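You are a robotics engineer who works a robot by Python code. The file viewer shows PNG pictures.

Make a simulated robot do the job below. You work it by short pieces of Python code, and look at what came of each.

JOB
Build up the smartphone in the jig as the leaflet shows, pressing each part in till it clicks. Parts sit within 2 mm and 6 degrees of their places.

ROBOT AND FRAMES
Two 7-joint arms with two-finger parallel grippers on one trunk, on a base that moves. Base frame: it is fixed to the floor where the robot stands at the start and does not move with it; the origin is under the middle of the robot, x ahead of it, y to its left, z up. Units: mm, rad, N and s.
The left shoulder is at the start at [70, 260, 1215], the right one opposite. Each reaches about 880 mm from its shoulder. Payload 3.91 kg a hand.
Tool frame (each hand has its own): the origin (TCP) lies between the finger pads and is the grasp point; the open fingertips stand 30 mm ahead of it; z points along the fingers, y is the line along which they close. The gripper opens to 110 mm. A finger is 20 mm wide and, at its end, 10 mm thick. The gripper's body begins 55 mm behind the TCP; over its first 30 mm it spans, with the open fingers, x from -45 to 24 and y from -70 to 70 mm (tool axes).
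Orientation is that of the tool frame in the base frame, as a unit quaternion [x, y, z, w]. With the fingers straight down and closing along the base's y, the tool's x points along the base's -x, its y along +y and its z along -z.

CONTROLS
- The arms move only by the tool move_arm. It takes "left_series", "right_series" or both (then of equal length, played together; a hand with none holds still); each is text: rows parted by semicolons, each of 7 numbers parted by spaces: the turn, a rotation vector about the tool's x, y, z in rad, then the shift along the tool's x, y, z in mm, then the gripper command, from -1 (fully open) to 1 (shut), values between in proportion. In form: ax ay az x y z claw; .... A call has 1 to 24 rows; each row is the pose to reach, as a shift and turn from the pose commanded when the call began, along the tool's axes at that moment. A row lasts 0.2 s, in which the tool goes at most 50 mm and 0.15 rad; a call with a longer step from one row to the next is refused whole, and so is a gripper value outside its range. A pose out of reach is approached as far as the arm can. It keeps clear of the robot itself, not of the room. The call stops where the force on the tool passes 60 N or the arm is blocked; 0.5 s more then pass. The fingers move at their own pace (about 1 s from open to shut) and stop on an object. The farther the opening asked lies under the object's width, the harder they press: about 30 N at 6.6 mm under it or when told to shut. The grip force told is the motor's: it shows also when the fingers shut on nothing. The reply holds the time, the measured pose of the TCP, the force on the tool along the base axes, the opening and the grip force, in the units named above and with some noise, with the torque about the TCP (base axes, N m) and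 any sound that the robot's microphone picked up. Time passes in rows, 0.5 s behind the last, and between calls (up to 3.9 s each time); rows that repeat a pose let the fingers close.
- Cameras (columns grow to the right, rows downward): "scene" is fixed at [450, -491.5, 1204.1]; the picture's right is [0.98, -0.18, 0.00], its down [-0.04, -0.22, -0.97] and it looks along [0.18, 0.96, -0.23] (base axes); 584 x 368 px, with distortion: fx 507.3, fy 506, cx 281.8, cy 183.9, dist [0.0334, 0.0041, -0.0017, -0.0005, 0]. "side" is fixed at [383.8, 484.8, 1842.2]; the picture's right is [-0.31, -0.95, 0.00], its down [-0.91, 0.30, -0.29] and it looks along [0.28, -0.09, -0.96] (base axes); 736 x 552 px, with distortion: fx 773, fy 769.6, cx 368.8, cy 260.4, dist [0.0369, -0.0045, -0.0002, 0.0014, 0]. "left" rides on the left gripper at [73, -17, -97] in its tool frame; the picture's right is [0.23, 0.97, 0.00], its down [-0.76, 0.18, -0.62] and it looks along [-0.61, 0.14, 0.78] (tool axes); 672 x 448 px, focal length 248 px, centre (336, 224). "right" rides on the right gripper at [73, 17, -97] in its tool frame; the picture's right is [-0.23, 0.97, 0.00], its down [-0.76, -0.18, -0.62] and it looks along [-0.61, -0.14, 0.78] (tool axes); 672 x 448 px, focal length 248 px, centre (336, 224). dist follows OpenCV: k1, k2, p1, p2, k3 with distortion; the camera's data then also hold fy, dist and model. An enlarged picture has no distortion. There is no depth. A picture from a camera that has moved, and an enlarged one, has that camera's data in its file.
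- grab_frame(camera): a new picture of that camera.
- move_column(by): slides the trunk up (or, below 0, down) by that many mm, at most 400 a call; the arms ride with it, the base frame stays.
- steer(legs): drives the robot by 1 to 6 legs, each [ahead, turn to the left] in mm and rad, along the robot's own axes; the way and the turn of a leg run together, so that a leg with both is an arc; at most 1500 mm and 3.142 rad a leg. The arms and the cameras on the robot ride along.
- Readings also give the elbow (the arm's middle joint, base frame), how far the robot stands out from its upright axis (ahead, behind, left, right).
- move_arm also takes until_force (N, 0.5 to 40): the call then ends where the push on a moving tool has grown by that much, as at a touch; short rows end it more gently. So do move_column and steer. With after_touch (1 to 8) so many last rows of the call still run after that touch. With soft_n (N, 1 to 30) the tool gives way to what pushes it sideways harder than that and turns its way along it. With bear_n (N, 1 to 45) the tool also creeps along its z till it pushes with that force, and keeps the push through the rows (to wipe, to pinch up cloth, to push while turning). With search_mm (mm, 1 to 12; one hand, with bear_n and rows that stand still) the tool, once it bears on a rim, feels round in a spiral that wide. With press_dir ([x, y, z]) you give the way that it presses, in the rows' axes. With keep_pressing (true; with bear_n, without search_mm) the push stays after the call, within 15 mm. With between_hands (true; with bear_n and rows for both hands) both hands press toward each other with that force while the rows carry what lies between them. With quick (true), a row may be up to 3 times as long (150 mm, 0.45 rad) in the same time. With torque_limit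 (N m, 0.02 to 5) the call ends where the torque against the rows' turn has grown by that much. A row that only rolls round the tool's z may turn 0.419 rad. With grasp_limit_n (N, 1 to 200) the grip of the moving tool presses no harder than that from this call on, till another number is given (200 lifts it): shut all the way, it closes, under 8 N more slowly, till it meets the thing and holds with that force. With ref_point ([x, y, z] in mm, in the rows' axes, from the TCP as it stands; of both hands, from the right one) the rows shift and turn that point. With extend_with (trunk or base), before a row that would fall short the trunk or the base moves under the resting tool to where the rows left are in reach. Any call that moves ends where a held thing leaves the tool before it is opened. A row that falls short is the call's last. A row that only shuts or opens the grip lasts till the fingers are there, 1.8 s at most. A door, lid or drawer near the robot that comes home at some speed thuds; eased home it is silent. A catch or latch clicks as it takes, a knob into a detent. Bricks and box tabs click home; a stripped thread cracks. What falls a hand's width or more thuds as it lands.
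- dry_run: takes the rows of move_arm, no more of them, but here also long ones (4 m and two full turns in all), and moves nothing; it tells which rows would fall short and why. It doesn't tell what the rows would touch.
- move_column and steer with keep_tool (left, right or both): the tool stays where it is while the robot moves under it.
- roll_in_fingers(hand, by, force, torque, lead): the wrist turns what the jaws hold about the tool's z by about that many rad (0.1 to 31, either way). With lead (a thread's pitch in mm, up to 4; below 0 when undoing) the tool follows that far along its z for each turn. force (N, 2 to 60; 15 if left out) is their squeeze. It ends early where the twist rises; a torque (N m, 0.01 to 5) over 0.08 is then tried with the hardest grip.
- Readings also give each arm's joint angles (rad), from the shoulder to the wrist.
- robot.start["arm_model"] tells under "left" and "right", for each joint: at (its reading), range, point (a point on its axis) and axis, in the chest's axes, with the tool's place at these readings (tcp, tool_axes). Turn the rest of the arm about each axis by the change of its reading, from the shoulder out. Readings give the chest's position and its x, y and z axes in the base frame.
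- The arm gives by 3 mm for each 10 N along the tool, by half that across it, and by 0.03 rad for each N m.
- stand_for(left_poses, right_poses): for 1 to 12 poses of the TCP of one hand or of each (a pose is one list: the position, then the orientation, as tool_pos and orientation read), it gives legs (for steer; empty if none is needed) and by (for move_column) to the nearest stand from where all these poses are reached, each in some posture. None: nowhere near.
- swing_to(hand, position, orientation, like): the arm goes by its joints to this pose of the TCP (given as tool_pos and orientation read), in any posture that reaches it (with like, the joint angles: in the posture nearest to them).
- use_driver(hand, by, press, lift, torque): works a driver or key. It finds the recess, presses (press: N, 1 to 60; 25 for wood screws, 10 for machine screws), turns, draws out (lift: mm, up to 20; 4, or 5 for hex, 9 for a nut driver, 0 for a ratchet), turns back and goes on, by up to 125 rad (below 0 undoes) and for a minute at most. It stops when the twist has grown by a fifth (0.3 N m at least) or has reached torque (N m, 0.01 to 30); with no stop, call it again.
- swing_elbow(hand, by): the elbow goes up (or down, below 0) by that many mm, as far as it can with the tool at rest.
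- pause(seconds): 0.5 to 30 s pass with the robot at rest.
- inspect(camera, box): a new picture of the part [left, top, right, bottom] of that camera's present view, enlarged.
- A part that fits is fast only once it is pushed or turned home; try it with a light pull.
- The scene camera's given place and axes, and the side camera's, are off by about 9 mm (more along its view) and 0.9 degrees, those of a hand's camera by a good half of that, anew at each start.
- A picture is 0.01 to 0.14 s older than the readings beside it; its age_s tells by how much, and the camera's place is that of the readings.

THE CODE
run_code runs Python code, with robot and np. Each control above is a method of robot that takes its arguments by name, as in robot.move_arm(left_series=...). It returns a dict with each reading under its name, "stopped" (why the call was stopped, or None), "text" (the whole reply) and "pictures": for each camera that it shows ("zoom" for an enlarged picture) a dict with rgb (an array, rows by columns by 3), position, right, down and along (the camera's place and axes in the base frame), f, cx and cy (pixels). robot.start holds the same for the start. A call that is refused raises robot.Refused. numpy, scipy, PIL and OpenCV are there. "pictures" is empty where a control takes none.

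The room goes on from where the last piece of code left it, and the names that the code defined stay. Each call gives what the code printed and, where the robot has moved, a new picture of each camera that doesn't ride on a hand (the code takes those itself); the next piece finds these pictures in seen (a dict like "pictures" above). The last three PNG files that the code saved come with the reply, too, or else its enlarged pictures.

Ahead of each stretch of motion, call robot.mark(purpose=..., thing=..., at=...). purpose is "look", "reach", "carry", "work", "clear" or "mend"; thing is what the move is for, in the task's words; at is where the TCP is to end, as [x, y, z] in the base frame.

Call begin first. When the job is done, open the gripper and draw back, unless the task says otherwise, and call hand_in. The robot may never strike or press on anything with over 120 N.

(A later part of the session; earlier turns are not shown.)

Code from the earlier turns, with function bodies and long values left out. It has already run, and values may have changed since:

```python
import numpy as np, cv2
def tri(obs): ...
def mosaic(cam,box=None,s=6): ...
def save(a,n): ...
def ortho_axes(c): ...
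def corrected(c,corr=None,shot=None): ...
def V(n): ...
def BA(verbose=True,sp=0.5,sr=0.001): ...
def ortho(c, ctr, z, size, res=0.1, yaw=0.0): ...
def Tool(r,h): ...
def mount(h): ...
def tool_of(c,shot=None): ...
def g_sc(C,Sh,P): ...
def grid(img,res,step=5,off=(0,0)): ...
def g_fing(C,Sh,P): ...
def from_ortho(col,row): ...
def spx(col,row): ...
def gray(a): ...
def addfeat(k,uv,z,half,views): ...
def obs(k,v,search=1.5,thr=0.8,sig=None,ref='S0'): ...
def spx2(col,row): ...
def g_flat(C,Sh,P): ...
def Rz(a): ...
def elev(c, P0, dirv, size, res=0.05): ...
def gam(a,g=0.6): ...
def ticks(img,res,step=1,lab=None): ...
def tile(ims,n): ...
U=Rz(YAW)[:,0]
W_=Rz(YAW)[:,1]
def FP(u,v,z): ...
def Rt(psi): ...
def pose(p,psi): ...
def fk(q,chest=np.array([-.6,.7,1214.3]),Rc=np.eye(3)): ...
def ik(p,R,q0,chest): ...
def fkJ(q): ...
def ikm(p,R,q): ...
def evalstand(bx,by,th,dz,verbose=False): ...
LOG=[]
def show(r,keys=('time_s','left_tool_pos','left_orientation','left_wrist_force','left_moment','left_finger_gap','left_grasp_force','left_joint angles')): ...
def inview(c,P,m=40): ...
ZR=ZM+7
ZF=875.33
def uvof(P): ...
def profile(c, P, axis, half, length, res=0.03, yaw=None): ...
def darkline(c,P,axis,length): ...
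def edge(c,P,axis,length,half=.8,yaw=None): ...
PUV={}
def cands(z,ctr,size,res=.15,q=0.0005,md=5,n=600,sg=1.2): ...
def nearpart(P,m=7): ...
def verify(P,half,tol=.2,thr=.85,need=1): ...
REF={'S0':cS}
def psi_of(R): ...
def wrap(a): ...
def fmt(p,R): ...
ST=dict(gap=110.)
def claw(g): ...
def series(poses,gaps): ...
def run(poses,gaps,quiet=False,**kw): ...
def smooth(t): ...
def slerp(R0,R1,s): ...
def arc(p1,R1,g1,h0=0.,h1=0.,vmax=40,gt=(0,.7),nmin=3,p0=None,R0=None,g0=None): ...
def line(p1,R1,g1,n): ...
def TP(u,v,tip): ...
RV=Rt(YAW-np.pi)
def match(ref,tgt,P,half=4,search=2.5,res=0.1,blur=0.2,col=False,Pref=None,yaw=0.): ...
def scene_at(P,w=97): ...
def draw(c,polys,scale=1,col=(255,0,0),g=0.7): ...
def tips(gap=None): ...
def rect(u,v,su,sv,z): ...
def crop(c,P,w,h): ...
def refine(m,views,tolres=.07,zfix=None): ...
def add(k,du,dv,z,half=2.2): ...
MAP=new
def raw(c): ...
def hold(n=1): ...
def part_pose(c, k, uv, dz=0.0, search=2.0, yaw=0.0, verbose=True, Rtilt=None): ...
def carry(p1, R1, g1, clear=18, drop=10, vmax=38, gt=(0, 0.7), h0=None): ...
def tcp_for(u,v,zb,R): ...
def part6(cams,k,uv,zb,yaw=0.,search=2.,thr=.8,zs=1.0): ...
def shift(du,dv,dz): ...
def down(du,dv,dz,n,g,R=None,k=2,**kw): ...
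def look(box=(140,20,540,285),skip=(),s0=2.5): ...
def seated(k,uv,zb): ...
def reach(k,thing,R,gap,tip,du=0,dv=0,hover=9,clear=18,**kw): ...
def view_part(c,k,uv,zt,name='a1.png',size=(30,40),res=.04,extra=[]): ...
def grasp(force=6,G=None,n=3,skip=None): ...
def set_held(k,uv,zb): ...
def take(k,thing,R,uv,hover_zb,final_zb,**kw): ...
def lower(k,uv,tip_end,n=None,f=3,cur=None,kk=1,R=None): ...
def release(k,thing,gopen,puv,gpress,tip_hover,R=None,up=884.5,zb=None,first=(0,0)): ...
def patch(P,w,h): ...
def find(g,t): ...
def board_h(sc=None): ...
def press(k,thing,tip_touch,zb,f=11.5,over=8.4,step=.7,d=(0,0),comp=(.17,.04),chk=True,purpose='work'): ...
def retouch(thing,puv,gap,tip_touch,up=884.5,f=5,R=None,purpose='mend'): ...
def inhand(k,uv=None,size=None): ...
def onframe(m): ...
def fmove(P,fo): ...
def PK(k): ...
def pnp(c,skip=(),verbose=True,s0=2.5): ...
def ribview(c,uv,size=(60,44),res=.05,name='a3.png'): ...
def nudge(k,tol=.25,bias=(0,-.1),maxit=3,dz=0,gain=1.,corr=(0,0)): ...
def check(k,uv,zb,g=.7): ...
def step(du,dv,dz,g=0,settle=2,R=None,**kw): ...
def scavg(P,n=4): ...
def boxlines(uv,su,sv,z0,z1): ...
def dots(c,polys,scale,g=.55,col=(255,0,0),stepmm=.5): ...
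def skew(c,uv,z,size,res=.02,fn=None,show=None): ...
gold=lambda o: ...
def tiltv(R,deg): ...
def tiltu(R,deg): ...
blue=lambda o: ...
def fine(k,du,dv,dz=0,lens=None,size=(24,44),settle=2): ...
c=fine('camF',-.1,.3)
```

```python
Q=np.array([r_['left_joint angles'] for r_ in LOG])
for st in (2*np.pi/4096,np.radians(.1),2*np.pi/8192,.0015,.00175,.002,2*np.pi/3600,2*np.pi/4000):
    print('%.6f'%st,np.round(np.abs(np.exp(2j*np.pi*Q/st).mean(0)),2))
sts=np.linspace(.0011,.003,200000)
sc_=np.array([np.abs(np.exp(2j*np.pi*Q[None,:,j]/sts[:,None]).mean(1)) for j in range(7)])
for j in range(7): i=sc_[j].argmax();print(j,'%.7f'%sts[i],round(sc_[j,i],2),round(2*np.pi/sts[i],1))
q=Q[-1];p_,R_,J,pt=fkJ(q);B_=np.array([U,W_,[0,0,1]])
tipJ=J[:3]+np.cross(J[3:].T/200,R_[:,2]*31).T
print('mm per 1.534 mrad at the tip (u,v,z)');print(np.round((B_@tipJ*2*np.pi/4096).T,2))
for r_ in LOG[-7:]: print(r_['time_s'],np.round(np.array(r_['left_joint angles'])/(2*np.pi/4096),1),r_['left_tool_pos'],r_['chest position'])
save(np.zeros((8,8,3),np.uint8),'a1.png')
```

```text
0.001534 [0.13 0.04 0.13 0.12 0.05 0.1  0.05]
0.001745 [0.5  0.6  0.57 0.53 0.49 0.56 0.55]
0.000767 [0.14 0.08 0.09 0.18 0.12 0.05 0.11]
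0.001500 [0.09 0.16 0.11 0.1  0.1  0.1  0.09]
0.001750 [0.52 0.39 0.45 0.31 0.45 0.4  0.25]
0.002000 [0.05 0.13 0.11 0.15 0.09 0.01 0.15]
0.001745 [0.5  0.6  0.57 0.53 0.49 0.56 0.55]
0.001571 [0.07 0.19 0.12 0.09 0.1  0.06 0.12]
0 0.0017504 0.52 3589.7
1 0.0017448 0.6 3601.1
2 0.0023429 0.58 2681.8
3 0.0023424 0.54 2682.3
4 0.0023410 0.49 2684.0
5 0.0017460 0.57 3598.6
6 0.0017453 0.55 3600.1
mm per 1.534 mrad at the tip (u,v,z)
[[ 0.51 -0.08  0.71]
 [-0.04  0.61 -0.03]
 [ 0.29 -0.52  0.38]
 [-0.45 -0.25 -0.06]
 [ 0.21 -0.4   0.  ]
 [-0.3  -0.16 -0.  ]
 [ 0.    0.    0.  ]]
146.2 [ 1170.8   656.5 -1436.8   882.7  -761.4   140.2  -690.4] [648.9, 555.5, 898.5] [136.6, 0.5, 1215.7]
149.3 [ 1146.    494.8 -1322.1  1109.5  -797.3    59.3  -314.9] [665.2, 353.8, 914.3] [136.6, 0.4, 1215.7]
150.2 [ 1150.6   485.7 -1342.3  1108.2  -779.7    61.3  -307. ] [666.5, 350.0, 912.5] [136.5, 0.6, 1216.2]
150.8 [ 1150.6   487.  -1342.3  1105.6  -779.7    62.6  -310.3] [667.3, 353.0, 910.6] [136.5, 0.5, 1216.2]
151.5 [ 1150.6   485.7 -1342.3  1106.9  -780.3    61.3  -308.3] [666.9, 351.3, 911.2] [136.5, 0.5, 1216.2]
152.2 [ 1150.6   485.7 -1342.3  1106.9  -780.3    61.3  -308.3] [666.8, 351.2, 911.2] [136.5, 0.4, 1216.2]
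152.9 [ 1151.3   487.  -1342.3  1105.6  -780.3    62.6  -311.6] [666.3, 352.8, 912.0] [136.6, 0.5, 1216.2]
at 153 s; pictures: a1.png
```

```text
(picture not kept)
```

```python
QS=np.radians(.1)
def Jt(q):
    p_,R_,J,pt=fkJ(q);return J,R_
idx={round(r_['time_s'],1):i for i,r_ in enumerate(LOG)}
cmds={106.9:(-.26,-.18,-2.45),107.6:(.12,-.5,0),108.2:(0,0,0),117.3:(.4,.35,-2.75),118.0:(.2,0,0),118.7:(0,0,0),126.9:(.8,.6,-6.32),128.1:(0,0,-.95),131.1:(.7,-.18,-2.3),132.0:(-.35,0,0),133.0:(-.55,0,.9),134.0:(.45,0,-1.2),134.7:(.3,0,-.15),135.4:(.3,0,0),136.1:(.35,0,0),136.7:(0,0,0),144.4:(0,-.3,-4.52),146.2:(0,.6,.2),150.2:(.55,-2.3,-3.1),150.8:(.2,.65,0),151.5:(-.2,-.12,0),152.2:(-.12,.12,0),152.9:(-.1,.3,0),102.9:(1.05,-.67,-6.04),104.0:(-.3,0,-.65),114.9:(0,0,-6.93)}
for t in sorted(cmds):
    i=idx[t];J,_=Jt(Q[i-1]);dx=np.r_[np.array(cmds[t])@B_,0,0,0]
    n=np.linalg.svd(J)[2][-1];n*=np.sign(n[1])
    pr=np.linalg.pinv(J)@dx/QS;ob=np.round(Q[i]/QS)-np.round(Q[i-1]/QS);e=ob-pr
    print(t,cmds[t],'obs',ob.astype(int),'pred',np.round(pr,1),'null %.1f'%(e@n),'res',np.round(e-(e@n)*n,1),'chest dz %.1f'%(LOG[i]['chest position'][2]-LOG[i-1]['chest position'][2]))
print(np.round(n,2))
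save(np.zeros((8,8,3),np.uint8),'a1.png')
```

```text
102.9 (1.05, -0.67, -6.04) obs [-8 -4  1 -7  6 -2 -2] pred [-7.7 -3.1 -1.  -5.4  7.2 -2.  -1.2] null 2.3 res [ 0.6 -1.2  0.3 -1.3 -0.2  0.5 -0.4] chest dz 0.0
104.0 (-0.3, 0, -0.65) obs [-1  4  1  4  5 -4  1] pred [-0.7  0.3 -0.1  0.5  0.7 -0.6  0.3] null -0.2 res [-0.4  3.8  1.2  3.5  4.2 -3.4  0.7] chest dz 0.0
106.9 (-0.26, -0.18, -2.45) obs [  2  -2 -14   0  13   0   1] pred [-2.9 -0.4 -0.6 -0.6  2.3 -2.2 -0.1] null -17.6 res [-2.4  0.6 -0.6 -0.6  2.1 -1.1 -1.2] chest dz 0.4
107.6 (0.12, -0.5, 0) obs [ 0 -2  1 -2 -1  1  1] pred [-0.1 -0.7  0.2 -0.2  0.   0.1  0.5] null 0.8 res [ 0.4 -1.4  0.3 -1.7 -0.6  1.1  0.6] chest dz 0.0
108.2 (0, 0, 0) obs [0 0 0 0 0 0 1] pred [0. 0. 0. 0. 0. 0. 0.] null -0.1 res [-0.1  0.   0.1 -0.  -0.1 -0.   1. ] chest dz 0.0
114.9 (0, 0, -6.93) obs [-9 -1  1 -1  6 -5  1] pred [-8.1 -1.3 -1.5 -3.5  7.4 -4.  -1.3] null 2.5 res [ 0.1 -0.   0.7  2.7 -0.3 -0.4  2.8] chest dz 0.0
117.3 (0.4, 0.35, -2.75) obs [-3  0  0 -3  3 -2 -2] pred [-3.1 -0.4 -0.9 -2.5  2.7 -1.7 -1.8] null 0.7 res [ 0.4  0.3  0.5 -0.4  0.6 -0.2 -0.1] chest dz 0.0
118.0 (0.2, 0, 0) obs [0 0 0 0 0 0 0] pred [-0.  -0.2 -0.  -0.5  0.   0.2 -0.3] null -0.0 res [ 0.   0.2  0.   0.5 -0.  -0.2  0.3] chest dz 0.0
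118.7 (0, 0, 0) obs [ 0  0  0 -1  0  1 -1] pred [0. 0. 0. 0. 0. 0. 0.] null 0.0 res [ 0. -0. -0. -1.  0.  1. -1.] chest dz 0.0
126.9 (0.8, 0.6, -6.32) obs [-8  0 -1 -5  6 -4 -4] pred [-8.3 -1.5 -1.8 -5.8  7.2 -4.1 -3.8] null 1.2 res [ 0.8  1.3 -0.1  0.9 -0.6  0.3 -0.1] chest dz 0.0
128.1 (0, 0, -0.95) obs [-2 -1  1 -2  1 -1  0] pred [-1.3 -0.2 -0.2 -0.6  1.1 -0.7 -0.3] null 1.2 res [-0.2 -1.   0.3 -1.4  0.5 -0.1  0.4] chest dz 0.0
131.1 (0.7, -0.18, -2.3) obs [-3 -2  0 -4  1 -1 -2] pred [-2.8 -1.2 -0.7 -3.   2.1 -1.1 -1.5] null 1.1 res [ 0.2 -1.  -0.1 -0.9 -0.5  0.3 -0.4] chest dz 0.1
132.0 (-0.35, 0, 0) obs [1 0 0 0 0 0 0] pred [ 0.1  0.3  0.1  0.9 -0.  -0.3  0.6] null -0.4 res [ 0.8 -0.2  0.2 -1.  -0.1  0.3 -0.6] chest dz -0.1
133.0 (-0.55, 0, 0.9) obs [ 0  1  1  3 -1  0  2] pred [ 1.1  0.6  0.3  1.9 -0.9  0.1  1.1] null 0.8 res [-0.8  0.2  0.1  1.1  0.3  0.   1. ] chest dz 0.0
134.0 (0.45, 0, -1.2) obs [-1  0 -1 -2  1  0 -1] pred [-1.5 -0.6 -0.4 -1.8  1.1 -0.5 -1. ] null -0.5 res [ 0.3  0.7 -0.2 -0.2 -0.4  0.4 -0.1] chest dz 0.0
134.7 (0.3, 0, -0.15) obs [0 0 0 0 0 0 0] pred [-0.2 -0.3 -0.1 -0.9  0.2  0.2 -0.5] null -0.0 res [ 0.2  0.3  0.1  0.9 -0.2 -0.2  0.5] chest dz 0.0
135.4 (0.3, 0, 0) obs [0 0 0 0 0 0 0] pred [-0.1 -0.3 -0.1 -0.8  0.   0.3 -0.5] null -0.0 res [ 0.1  0.3  0.1  0.8 -0.  -0.3  0.5] chest dz 0.0
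136.1 (0.35, 0, 0) obs [-1  0  0 -1  0  0 -1] pred [-0.1 -0.3 -0.1 -0.9  0.   0.3 -0.6] null 0.6 res [-0.7  0.2 -0.4 -0.   0.3 -0.2 -0.3] chest dz 0.0
136.7 (0, 0, 0) obs [ 1  0  0 -1 -1  2 -1] pred [0. 0. 0. 0. 0. 0. 0.] null -0.0 res [ 1.  0.  0. -1. -1.  2. -1.] chest dz 0.0
144.4 (0, -0.3, -4.52) obs [-7 -1  1  1  5 -2  2] pred [-6.2 -1.  -0.1 -1.5  5.8 -1.3  0.8] null 1.1 res [-0.4 -0.2  0.3  2.6 -0.3 -0.4  1.4] chest dz 0.0
146.2 (0, 0.6, 0.2) obs [-1  1  1 -1  0  0 -1] pred [ 0.3  0.3 -0.3 -0.7 -0.2  0.4 -1. ] null 1.6 res [-0.8  0.5  0.1 -0.1  0.9  0.   0.4] chest dz 0.0
150.2 (0.55, -2.3, -3.1) obs [  4  -8 -18  -1  16   2   7] pred [-4.1 -3.7 -0.2 -2.8  3.  -2.   1.3] null -24.8 res [-1.5 -1.1 -0.1 -0.2  0.7 -1.3  2. ] chest dz 0.5
150.8 (0.2, 0.65, 0) obs [ 0  1  0 -2  0  1 -3] pred [ 0.1  0.6 -0.3 -0.6  0.1  0.2 -1.1] null 0.6 res [ 0.1  0.3 -0.1 -1.4  0.2  0.9 -1.8] chest dz 0.0
151.5 (-0.2, -0.12, 0) obs [ 0 -1  0  1 -1 -1  2] pred [ 0.   0.   0.1  0.5 -0.  -0.2  0.5] null 0.2 res [ 0.1 -1.1 -0.2  0.5 -0.9 -0.8  1.6] chest dz 0.0
152.2 (-0.12, 0.12, 0) obs [0 0 0 0 0 0 0] pred [ 0.   0.3 -0.   0.3 -0.  -0.1  0. ] null 0.0 res [-0.  -0.3  0.  -0.3  0.   0.1 -0. ] chest dz 0.0
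152.9 (-0.1, 0.3, 0) obs [ 1  1  0 -1  0  1 -3] pred [ 0.1  0.4 -0.1  0.2 -0.  -0.1 -0.2] null 0.1 res [ 1.   0.5  0.  -1.2  0.1  1.1 -2.8] chest dz 0.0
[-0.38  0.14  0.71 -0.08 -0.5  -0.21 -0.16]
at 153 s; pictures: a1.png
```

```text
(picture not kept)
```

```python
c=fine('camF',-.42,-.4,-.5)
skew(c,uvof(ST['Pb']),ST['Pb'][2]+4.1,(3,3),res=.01,fn=blue)
```

```text
t 153.6 | u 72.71 v 11.56 tipz 882.00 psi -179.70 tilt(u,v) 0.21 -0.25 | F [-0.1, 0.3, -0.8] M [-0.03, 0.0, -0.03] gap 5.4 grip 7.3 | stopped None ["left joints allow a turn about the tool's z of: [2.618, -3.491]"]
[-0.35, 0.32, 0.01] [1.765, 0.747, -2.058, 1.696, -1.197, 0.096, -0.475]
pnp n 22 / 25 {'mat': 8, 'tc': 2, 'bat': 6, 'coil': 4, 'mb_in': 1, 'shS_in': 1} rms 0.78 shot [ 1.03 -0.57 -1.64 -0.16  0.08  0.76] FO [ 0.11 -0.14 -0.02]
   u 73.00 v 9.54 tipz 883.47 psi -179.76 tilt(u,v) 0.18 -0.16
   part by offset [75.56  9.54] zb 880.93 target [74.97  9.72]
   res 0.025 centre px 399.5 279.5
centre [75.52  9.56] yaw by edges along u 12.16, by edges along v 13.69 area 1.0
at 154 s; pictures: scene, side, a1.png, a2.png, a3.png
```

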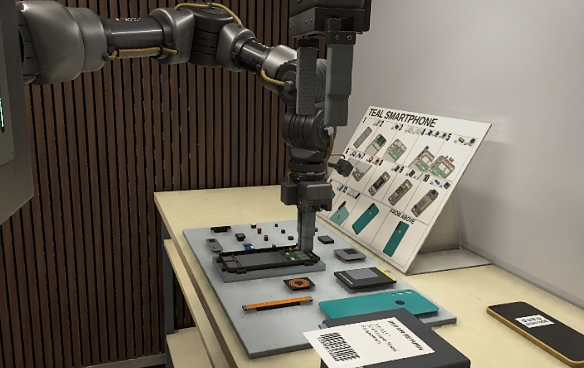

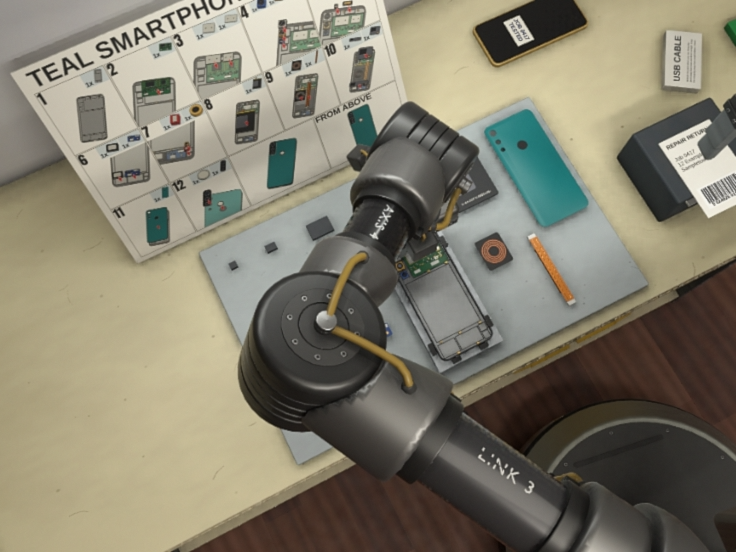

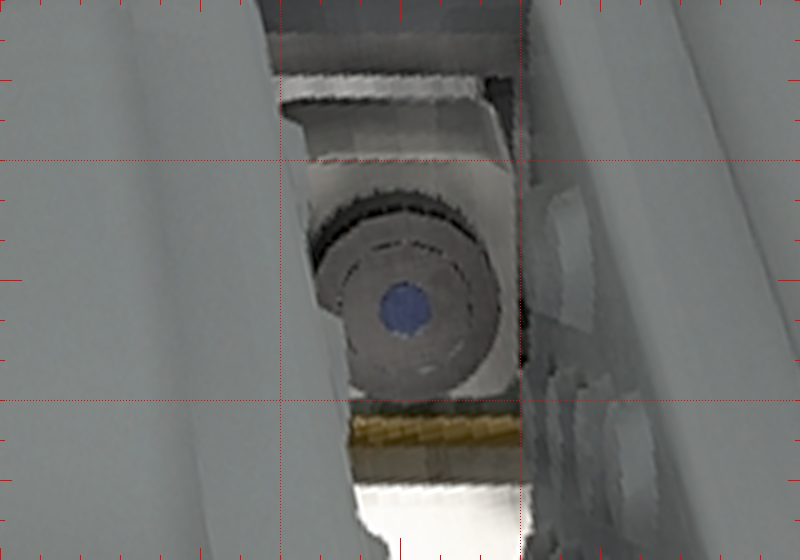

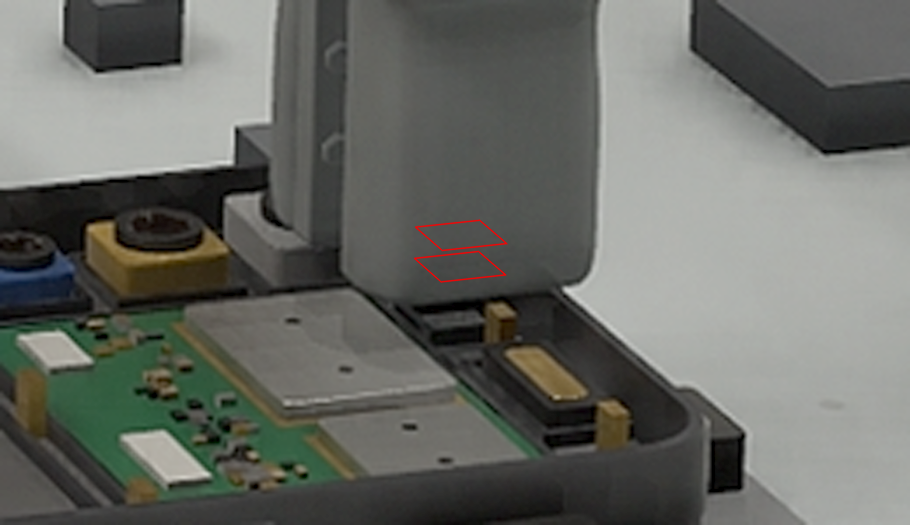

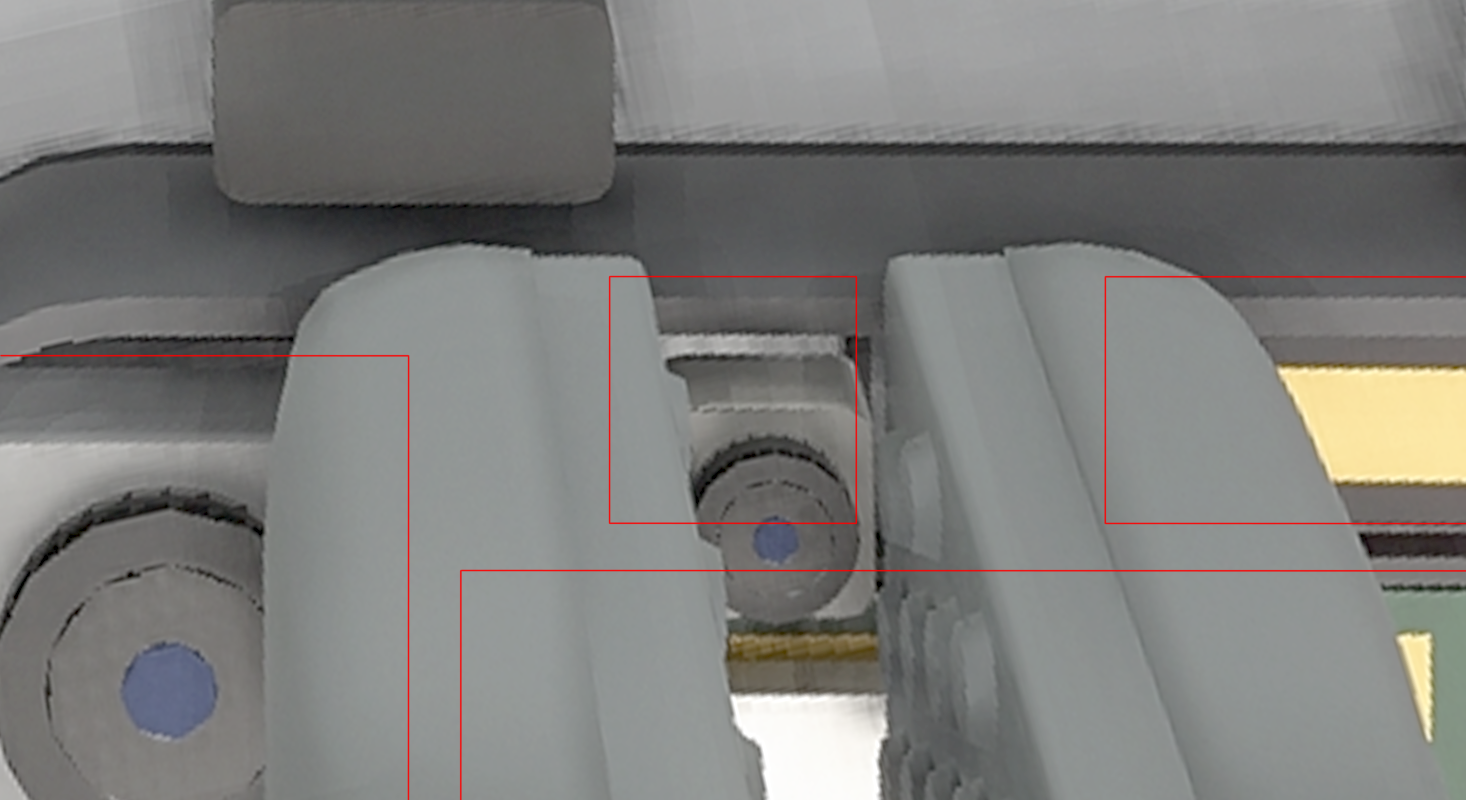

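```python
c=fine('camF',-.45,.08,-.5)
skew(c,uvof(ST['Pb']),ST['Pb'][2]+4.1,(3,3),res=.01,fn=blue)
```

```text
t 154.3 | u 72.14 v 9.93 tipz 881.00 psi -179.70 tilt(u,v) 0.33 -0.25 | F [1.2, -0.5, 1.2] M [-0.01, -0.02, 0.03] gap 5.4 grip 7.4 | stopped None ["left joints allow a turn about the tool's z of: [2.618, -3.491]"]
[0.83, -0.09, 1.84] [1.763, 0.749, -2.058, 1.7, -1.196, 0.093, -0.475]
pnp n 22 / 25 {'mat': 8, 'tc': 2, 'bat': 6, 'coil': 4, 'mb_in': 1, 'shS_in': 1} rms 0.84 shot [ 0.25  0.97 -1.14 -0.84 -0.91  1.85] FO [ 0.11 -0.14 -0.02]
   u 72.46 v 9.78 tipz 882.91 psi -179.77 tilt(u,v) 0.31 -0.16
   part by offset [75.09  9.79] zb 880.38 target [74.97  9.72]
   res 0.025 centre px 399.5 279.5
centre [75.03  9.8 ] yaw by edges along u 9.37, by edges along v 10.70 area 1.0
at 154 s; pictures: scene, side, a1.png, a2.png, a3.png
```

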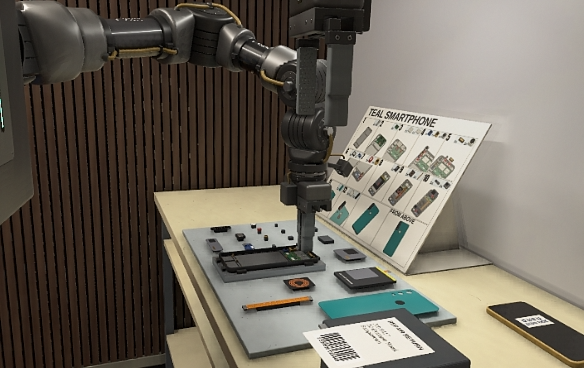

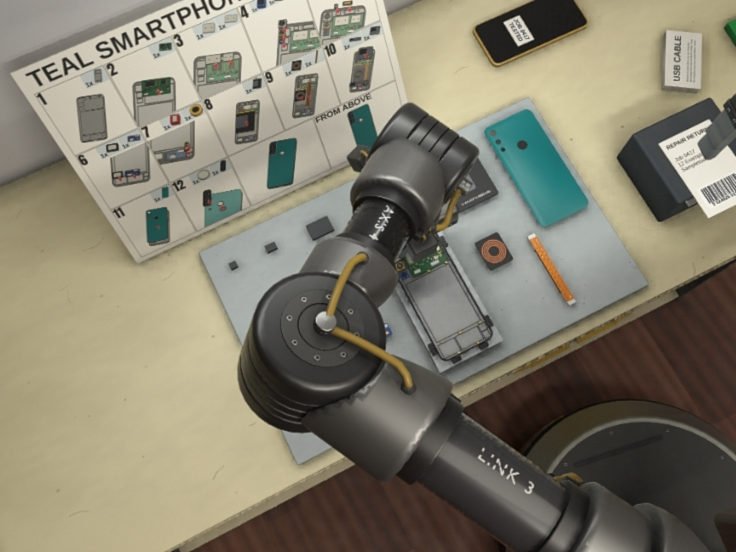

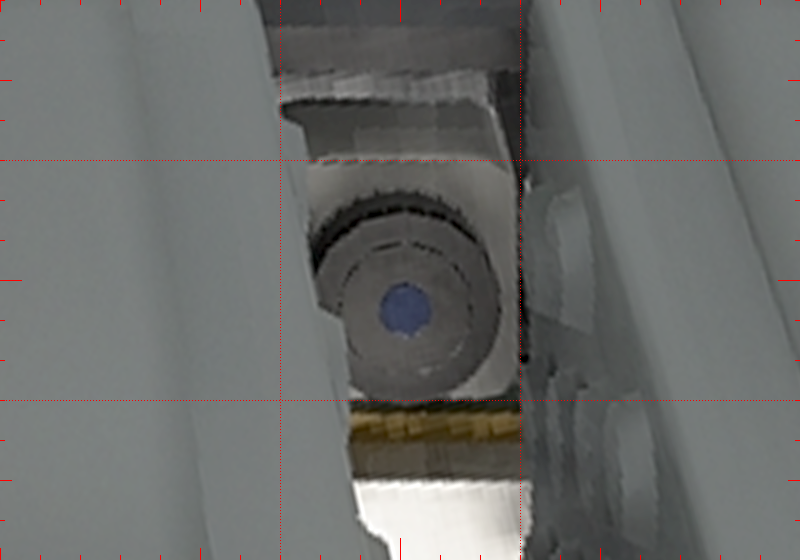

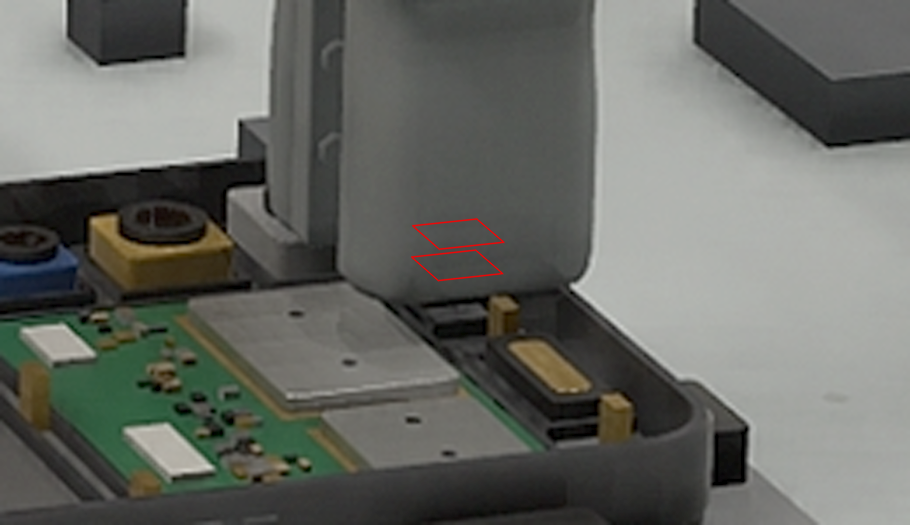

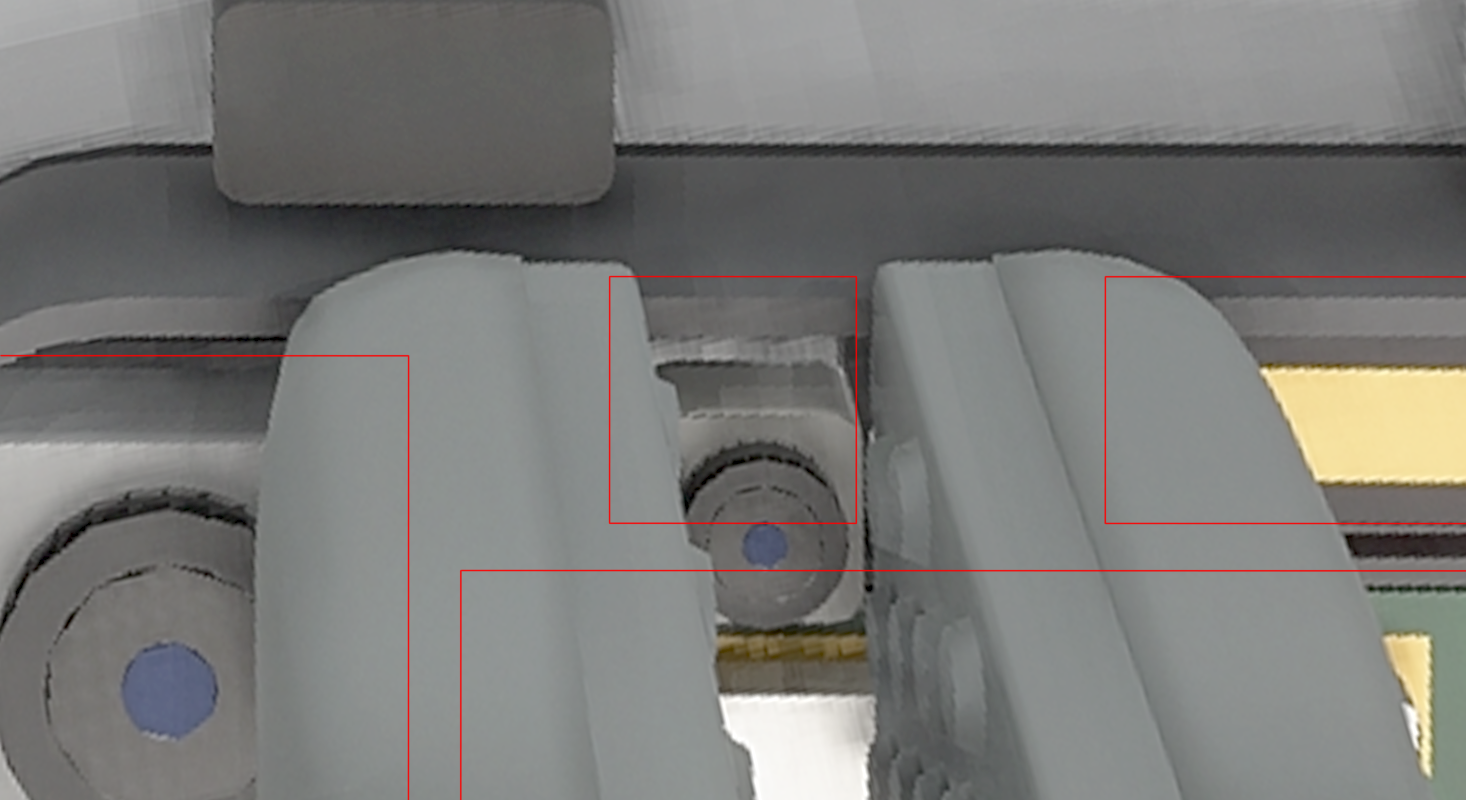

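```python
robot.mark(purpose='clear',thing='front camera',at=[float(x) for x in ST['p']+[0,0,2]])
r=run(hold(1),[10.0],grasp_limit_n=8)
c=check('camF',None,ZF+1.4)
skew(c,PK('camF'),ZF+1.4+4.1,(3,3),res=.01,fn=blue)
save(ribview(c,PK('camF'),(24,44),.03,None),'a3.png')
```

```text
t 155.5 | u 71.68 v 9.60 tipz 881.00 psi -179.70 tilt(u,v) 0.33 -0.14 | F [-0.4, -0.4, -0.1] M [-0.01, 0.04, -0.02] gap 10.6 grip 0.1 | stopped None ["left joints allow a turn about the tool's z of: [2.618, -3.491]"]
pnp n 22 / 24 {'mat': 8, 'tc': 2, 'bat': 6, 'coil': 4, 'shB_in': 1, 'shS_in': 1} rms 0.89 shot [ 1.05  0.98 -0.34 -0.55 -1.12  0.46] FO [ 0.11 -0.14 -0.02]
   u 72.01 v 9.49 tipz 882.97 psi -179.77 tilt(u,v) 0.32 -0.06
centre [74.92  9.72] yaw by edges along u -0.78, by edges along v -1.51 area 1.2
at 156 s; pictures: scene, side, a1.png, a2.png, a3.png
```

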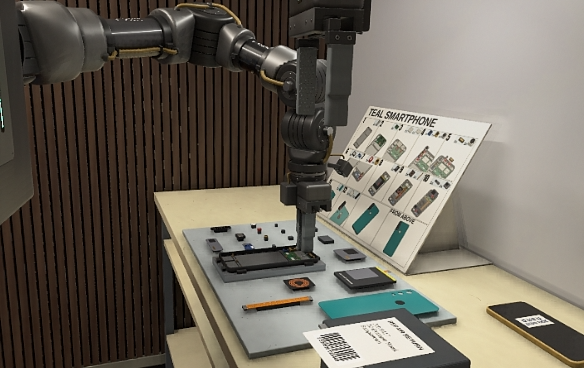

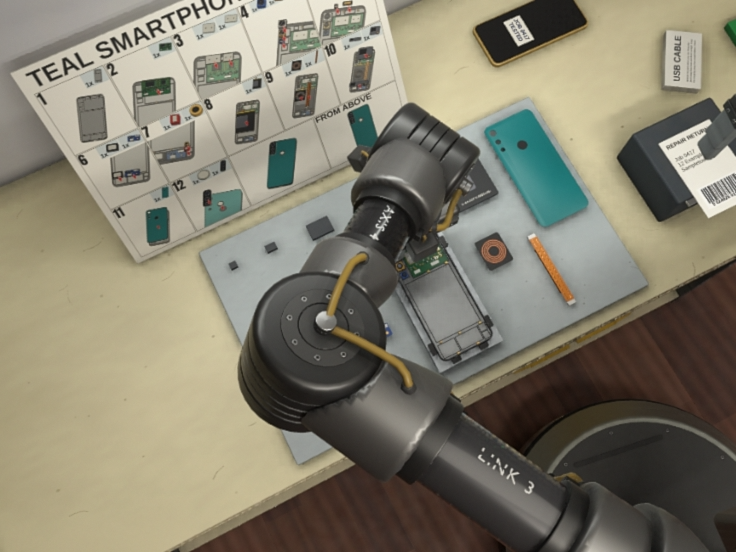

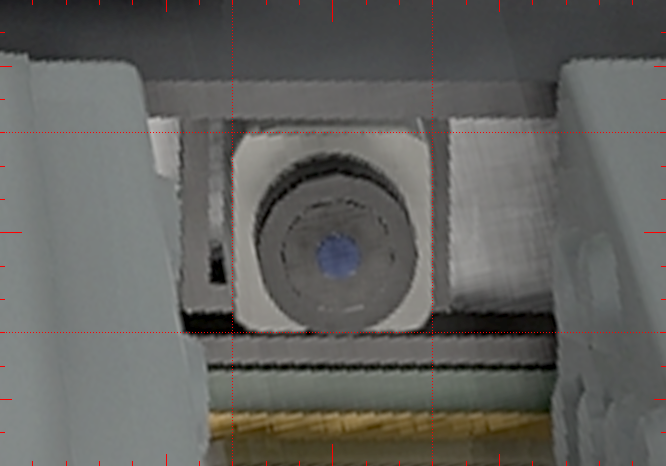

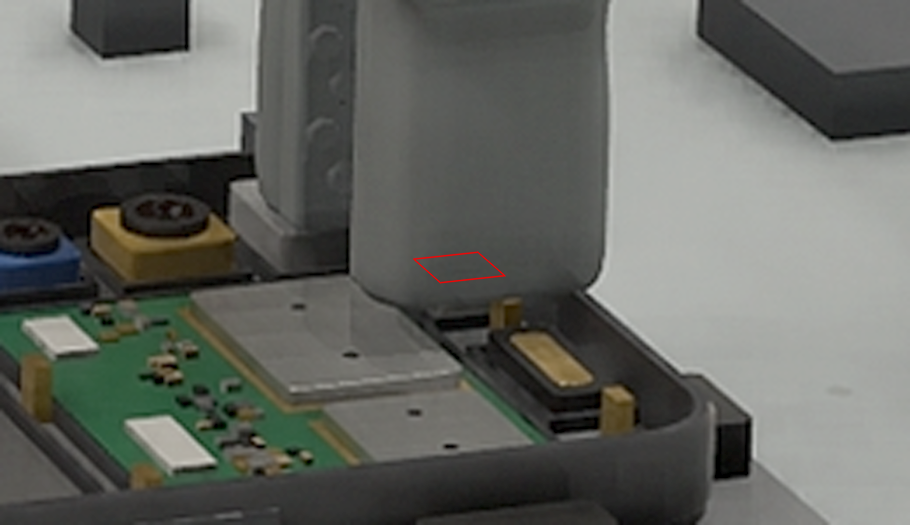

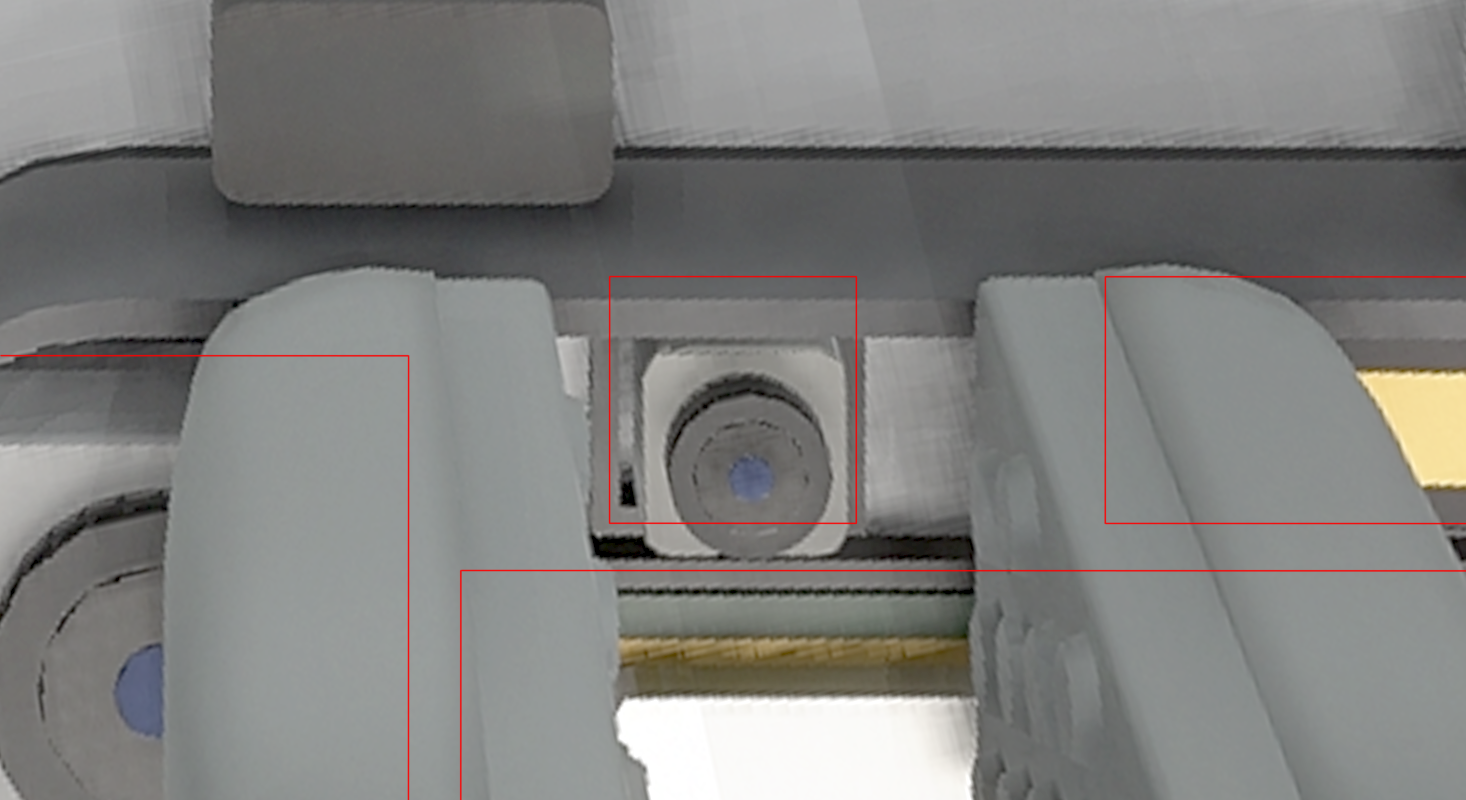

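```python
R0=ST['R'];G=TP(68.4,.5,883.8)
robot.mark(purpose='work',thing='front camera',at=[float(x) for x in TP(68.4,.5,880.8)])
p1=shift(-.6,-1,1.5)
ps,gs=arc(G,RV,10,1,1.5,vmax=6,nmin=2,p0=p1)
r=run([(p1,R0)]+ps+[ps[-1]],[10]+gs+[10],grasp_limit_n=200);c=look()
d=np.array([68.3,.5])-uvof(ST['p']);print(d);d=np.where(np.abs(d)>.6,d,0)
c=press('camF','front camera',882.2,ZF,f=9,over=7.5,d=d,comp=(.06,.0))
```

```text
t 156.6 | u 68.92 v 1.84 tipz 882.50 psi -180.27 tilt(u,v) -0.22 0.13 | F [0.0, 0.0, 0.0] M [0.02, 0.01, 0.01] gap 10.4 grip 0.0 | stopped None ["left joints allow a turn about the tool's z of: [2.618, -3.491]"]
pnp n 18 / 20 {'mat': 5, 'tc': 1, 'bat': 6, 'coil': 4, 'frame': 1, 'sub': 1} rms 0.79 shot [-0.54  0.59 -0.17  0.35 -0.49  0.11] FO [ 0.11 -0.14 -0.02]
   u 68.81 v 0.85 tipz 883.68 psi -180.25 tilt(u,v) -0.15 0.10
[-0.51 -0.35]
t 158.8 | u 67.73 v 1.32 tipz 879.20 psi -180.27 tilt(u,v) -0.22 0.13 | F [0.1, -0.4, 1.1] M [0.01, -0.02, 0.03] gap 10.4 grip 0.1 | stopped stopped in row 8 (left hand): the force on the tool changed by as much as was asked; the commanded pose now lies on the row's line, as far along as the tool got ["left joints allow a turn about the tool's z of: [2.618, -3.491]", 'heard: snap', "stopped in row 8 (left hand): the force on the tool changed by as much as was asked; the commanded pose now lies on the row's line, as far along as the tool got"]
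HEARD ['heard: snap'] 10 rows
pnp n 17 / 18 {'mat': 5, 'tc': 1, 'bat': 6, 'coil': 4, 'frame': 1} rms 0.72 shot [-0.85 -0.5  -1.21  0.63 -1.04  1.24] FO [ 0.11 -0.14 -0.02]
   u 68.00 v 0.46 tipz 880.82 psi -180.25 tilt(u,v) -0.17 0.13
at 159 s; pictures: scene, side, a1.png, a2.png
```

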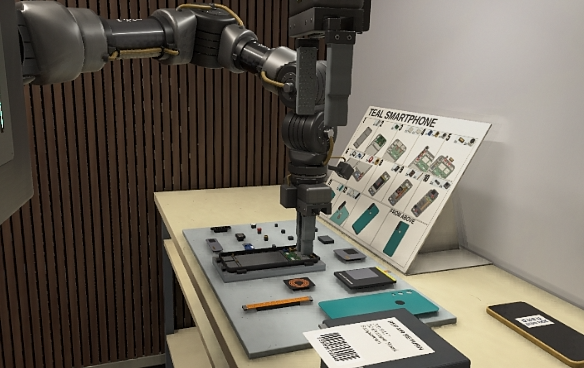

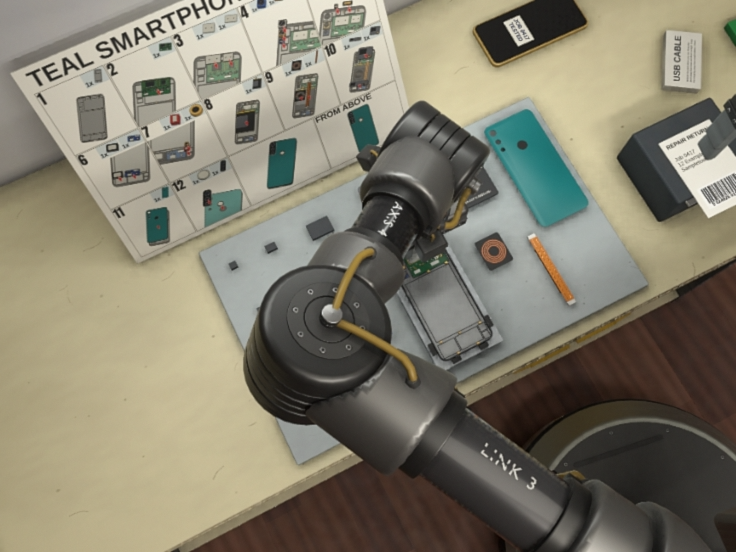

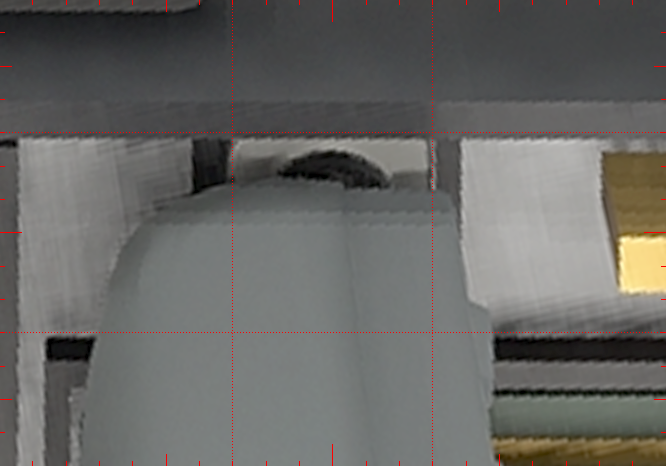

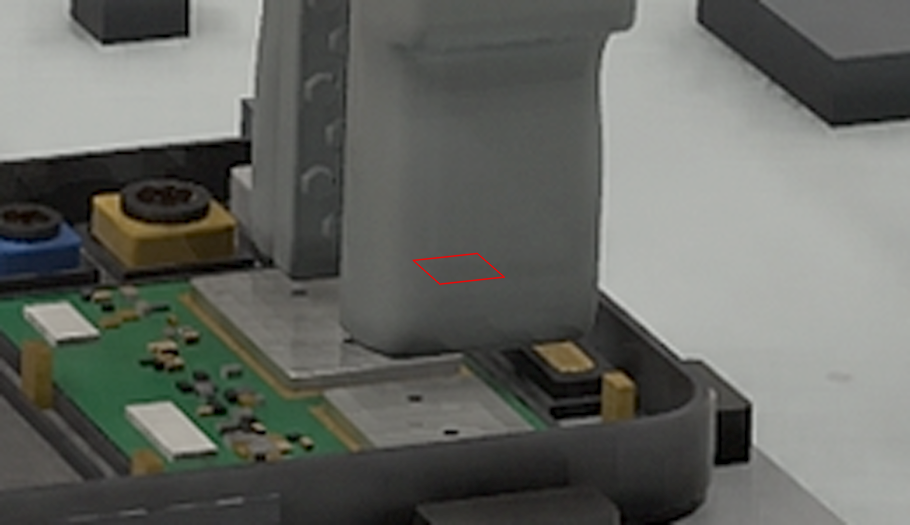

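```python
o=view_part(REF['S0'],'sub',PUV['sub'],ZR+.9,None,(26,40),.035);save(o,'a1.png')
sc=scavg(FP(*PUV['sub'],ZR));save(dots(crop(sc,FP(*PUV['sub'],ZR),190,110),[rect(*PUV['sub'],17,30,ZR+.9)],6),'a2.png')
save(ribview(REF['S0'],np.array([-66,0]),(40,84),.06,None),'a3.png')
print(uvof(REF['S0']['position']),REF['S0']['position'][2])
print([(np.round(uvof(m['P'])-PUV['sub'],1),round(m['P'][2]-ZR,2),m['half']) for m in MAP if m['own']=='sub'])
print([(np.round(uvof(m['P']),1),round(m['P'][2],2),m['half']) for m in MAP if m['own']=='frame'])
```

```text
[-183.51  183.67] 1839.1111683685876
[(array([ 4.3, 13. ]), np.float64(1.59), 2.2), (array([-3.7, -9. ]), np.float64(2.05), 2.4)]
[(array([36.5, 22.3]), np.float64(875.72), 2.2), (array([36.5, 31.4]), np.float64(875.74), 2.2), (array([48.5, 21.2]), np.float64(875.76), 2.2), (array([32.5, 17.9]), np.float64(875.76), 2.2), (array([61.3, 19.3]), np.float64(875.71), 2.2), (array([70.9, -0.4]), np.float64(875.78), 2.2), (array([76.1, 19.7]), np.float64(875.79), 2.2), (array([70.9,  5.3]), np.float64(875.77), 2.2), (array([ 70.9, -19.6]), np.float64(875.8), 2.2), (array([29.3, 31.4]), np.float64(875.74), 2.2), (array([77.6,  7.2]), np.float64(875.41), 2.2), (array([58.6, 22.3]), np.float64(875.73), 2.2), (array([44.6, 23.2]), np.float64(875.72), 2.2), (array([45.7, 31.3]), np.float64(875.78), 2.2), (array([-55.6, -31.7]), np.float64(875.78), 2.2), (array([ 68.5, -33.5]), np.float64(875.78), 2.2), (array([74.9, 32.9]), np.float64(875.78), 2.2), (array([-59.8,  32.5]), np.float64(875.78), 2.2), (array([58.6, 31.4]), np.float64(875.78), 2.2), (array([-59.5,   8.8]), np.float64(875.78), 2.2), (array([63.1, 32.8]), np.float64(875.78), 2.2), (array([-59.5, -23.9]), np.float64(875.78), 2.2), (array([68.5, 17. ]), np.float64(875.78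), 2.2), (array([-67.6, -26.5]), np.float64(875.78), 2.2), (array([72.5, 12.4]), np.float64(875.78), 2.2), (array([77.5, 12.7]), np.float64(875.78), 2.2), (array([-67.6, -33.4]), np.float64(875.78), 2.2), (array([-77. ,   6.5]), np.float64(875.78), 2.2), (array([-78.1, -32.5]), np.float64(875.78), 2.2), (array([-77.9, -26.5]), np.float64(875.78), 2.2), (array([ 77.5, -17.6]), np.float64(875.78), 2.2), (array([-77. , -22.6]), np.float64(875.78), 2.2), (array([-70.9, -26.5]), np.float64(875.78), 2.2), (array([-77. ,  10.4]), np.float64(875.78), 2.2), (array([-60.4, -33.4]), np.float64(875.78), 2.2), (array([-70.7, -32.5]), np.float64(875.78), 2.2)]
at 159 s; pictures: a1.png, a2.png, a3.png
```

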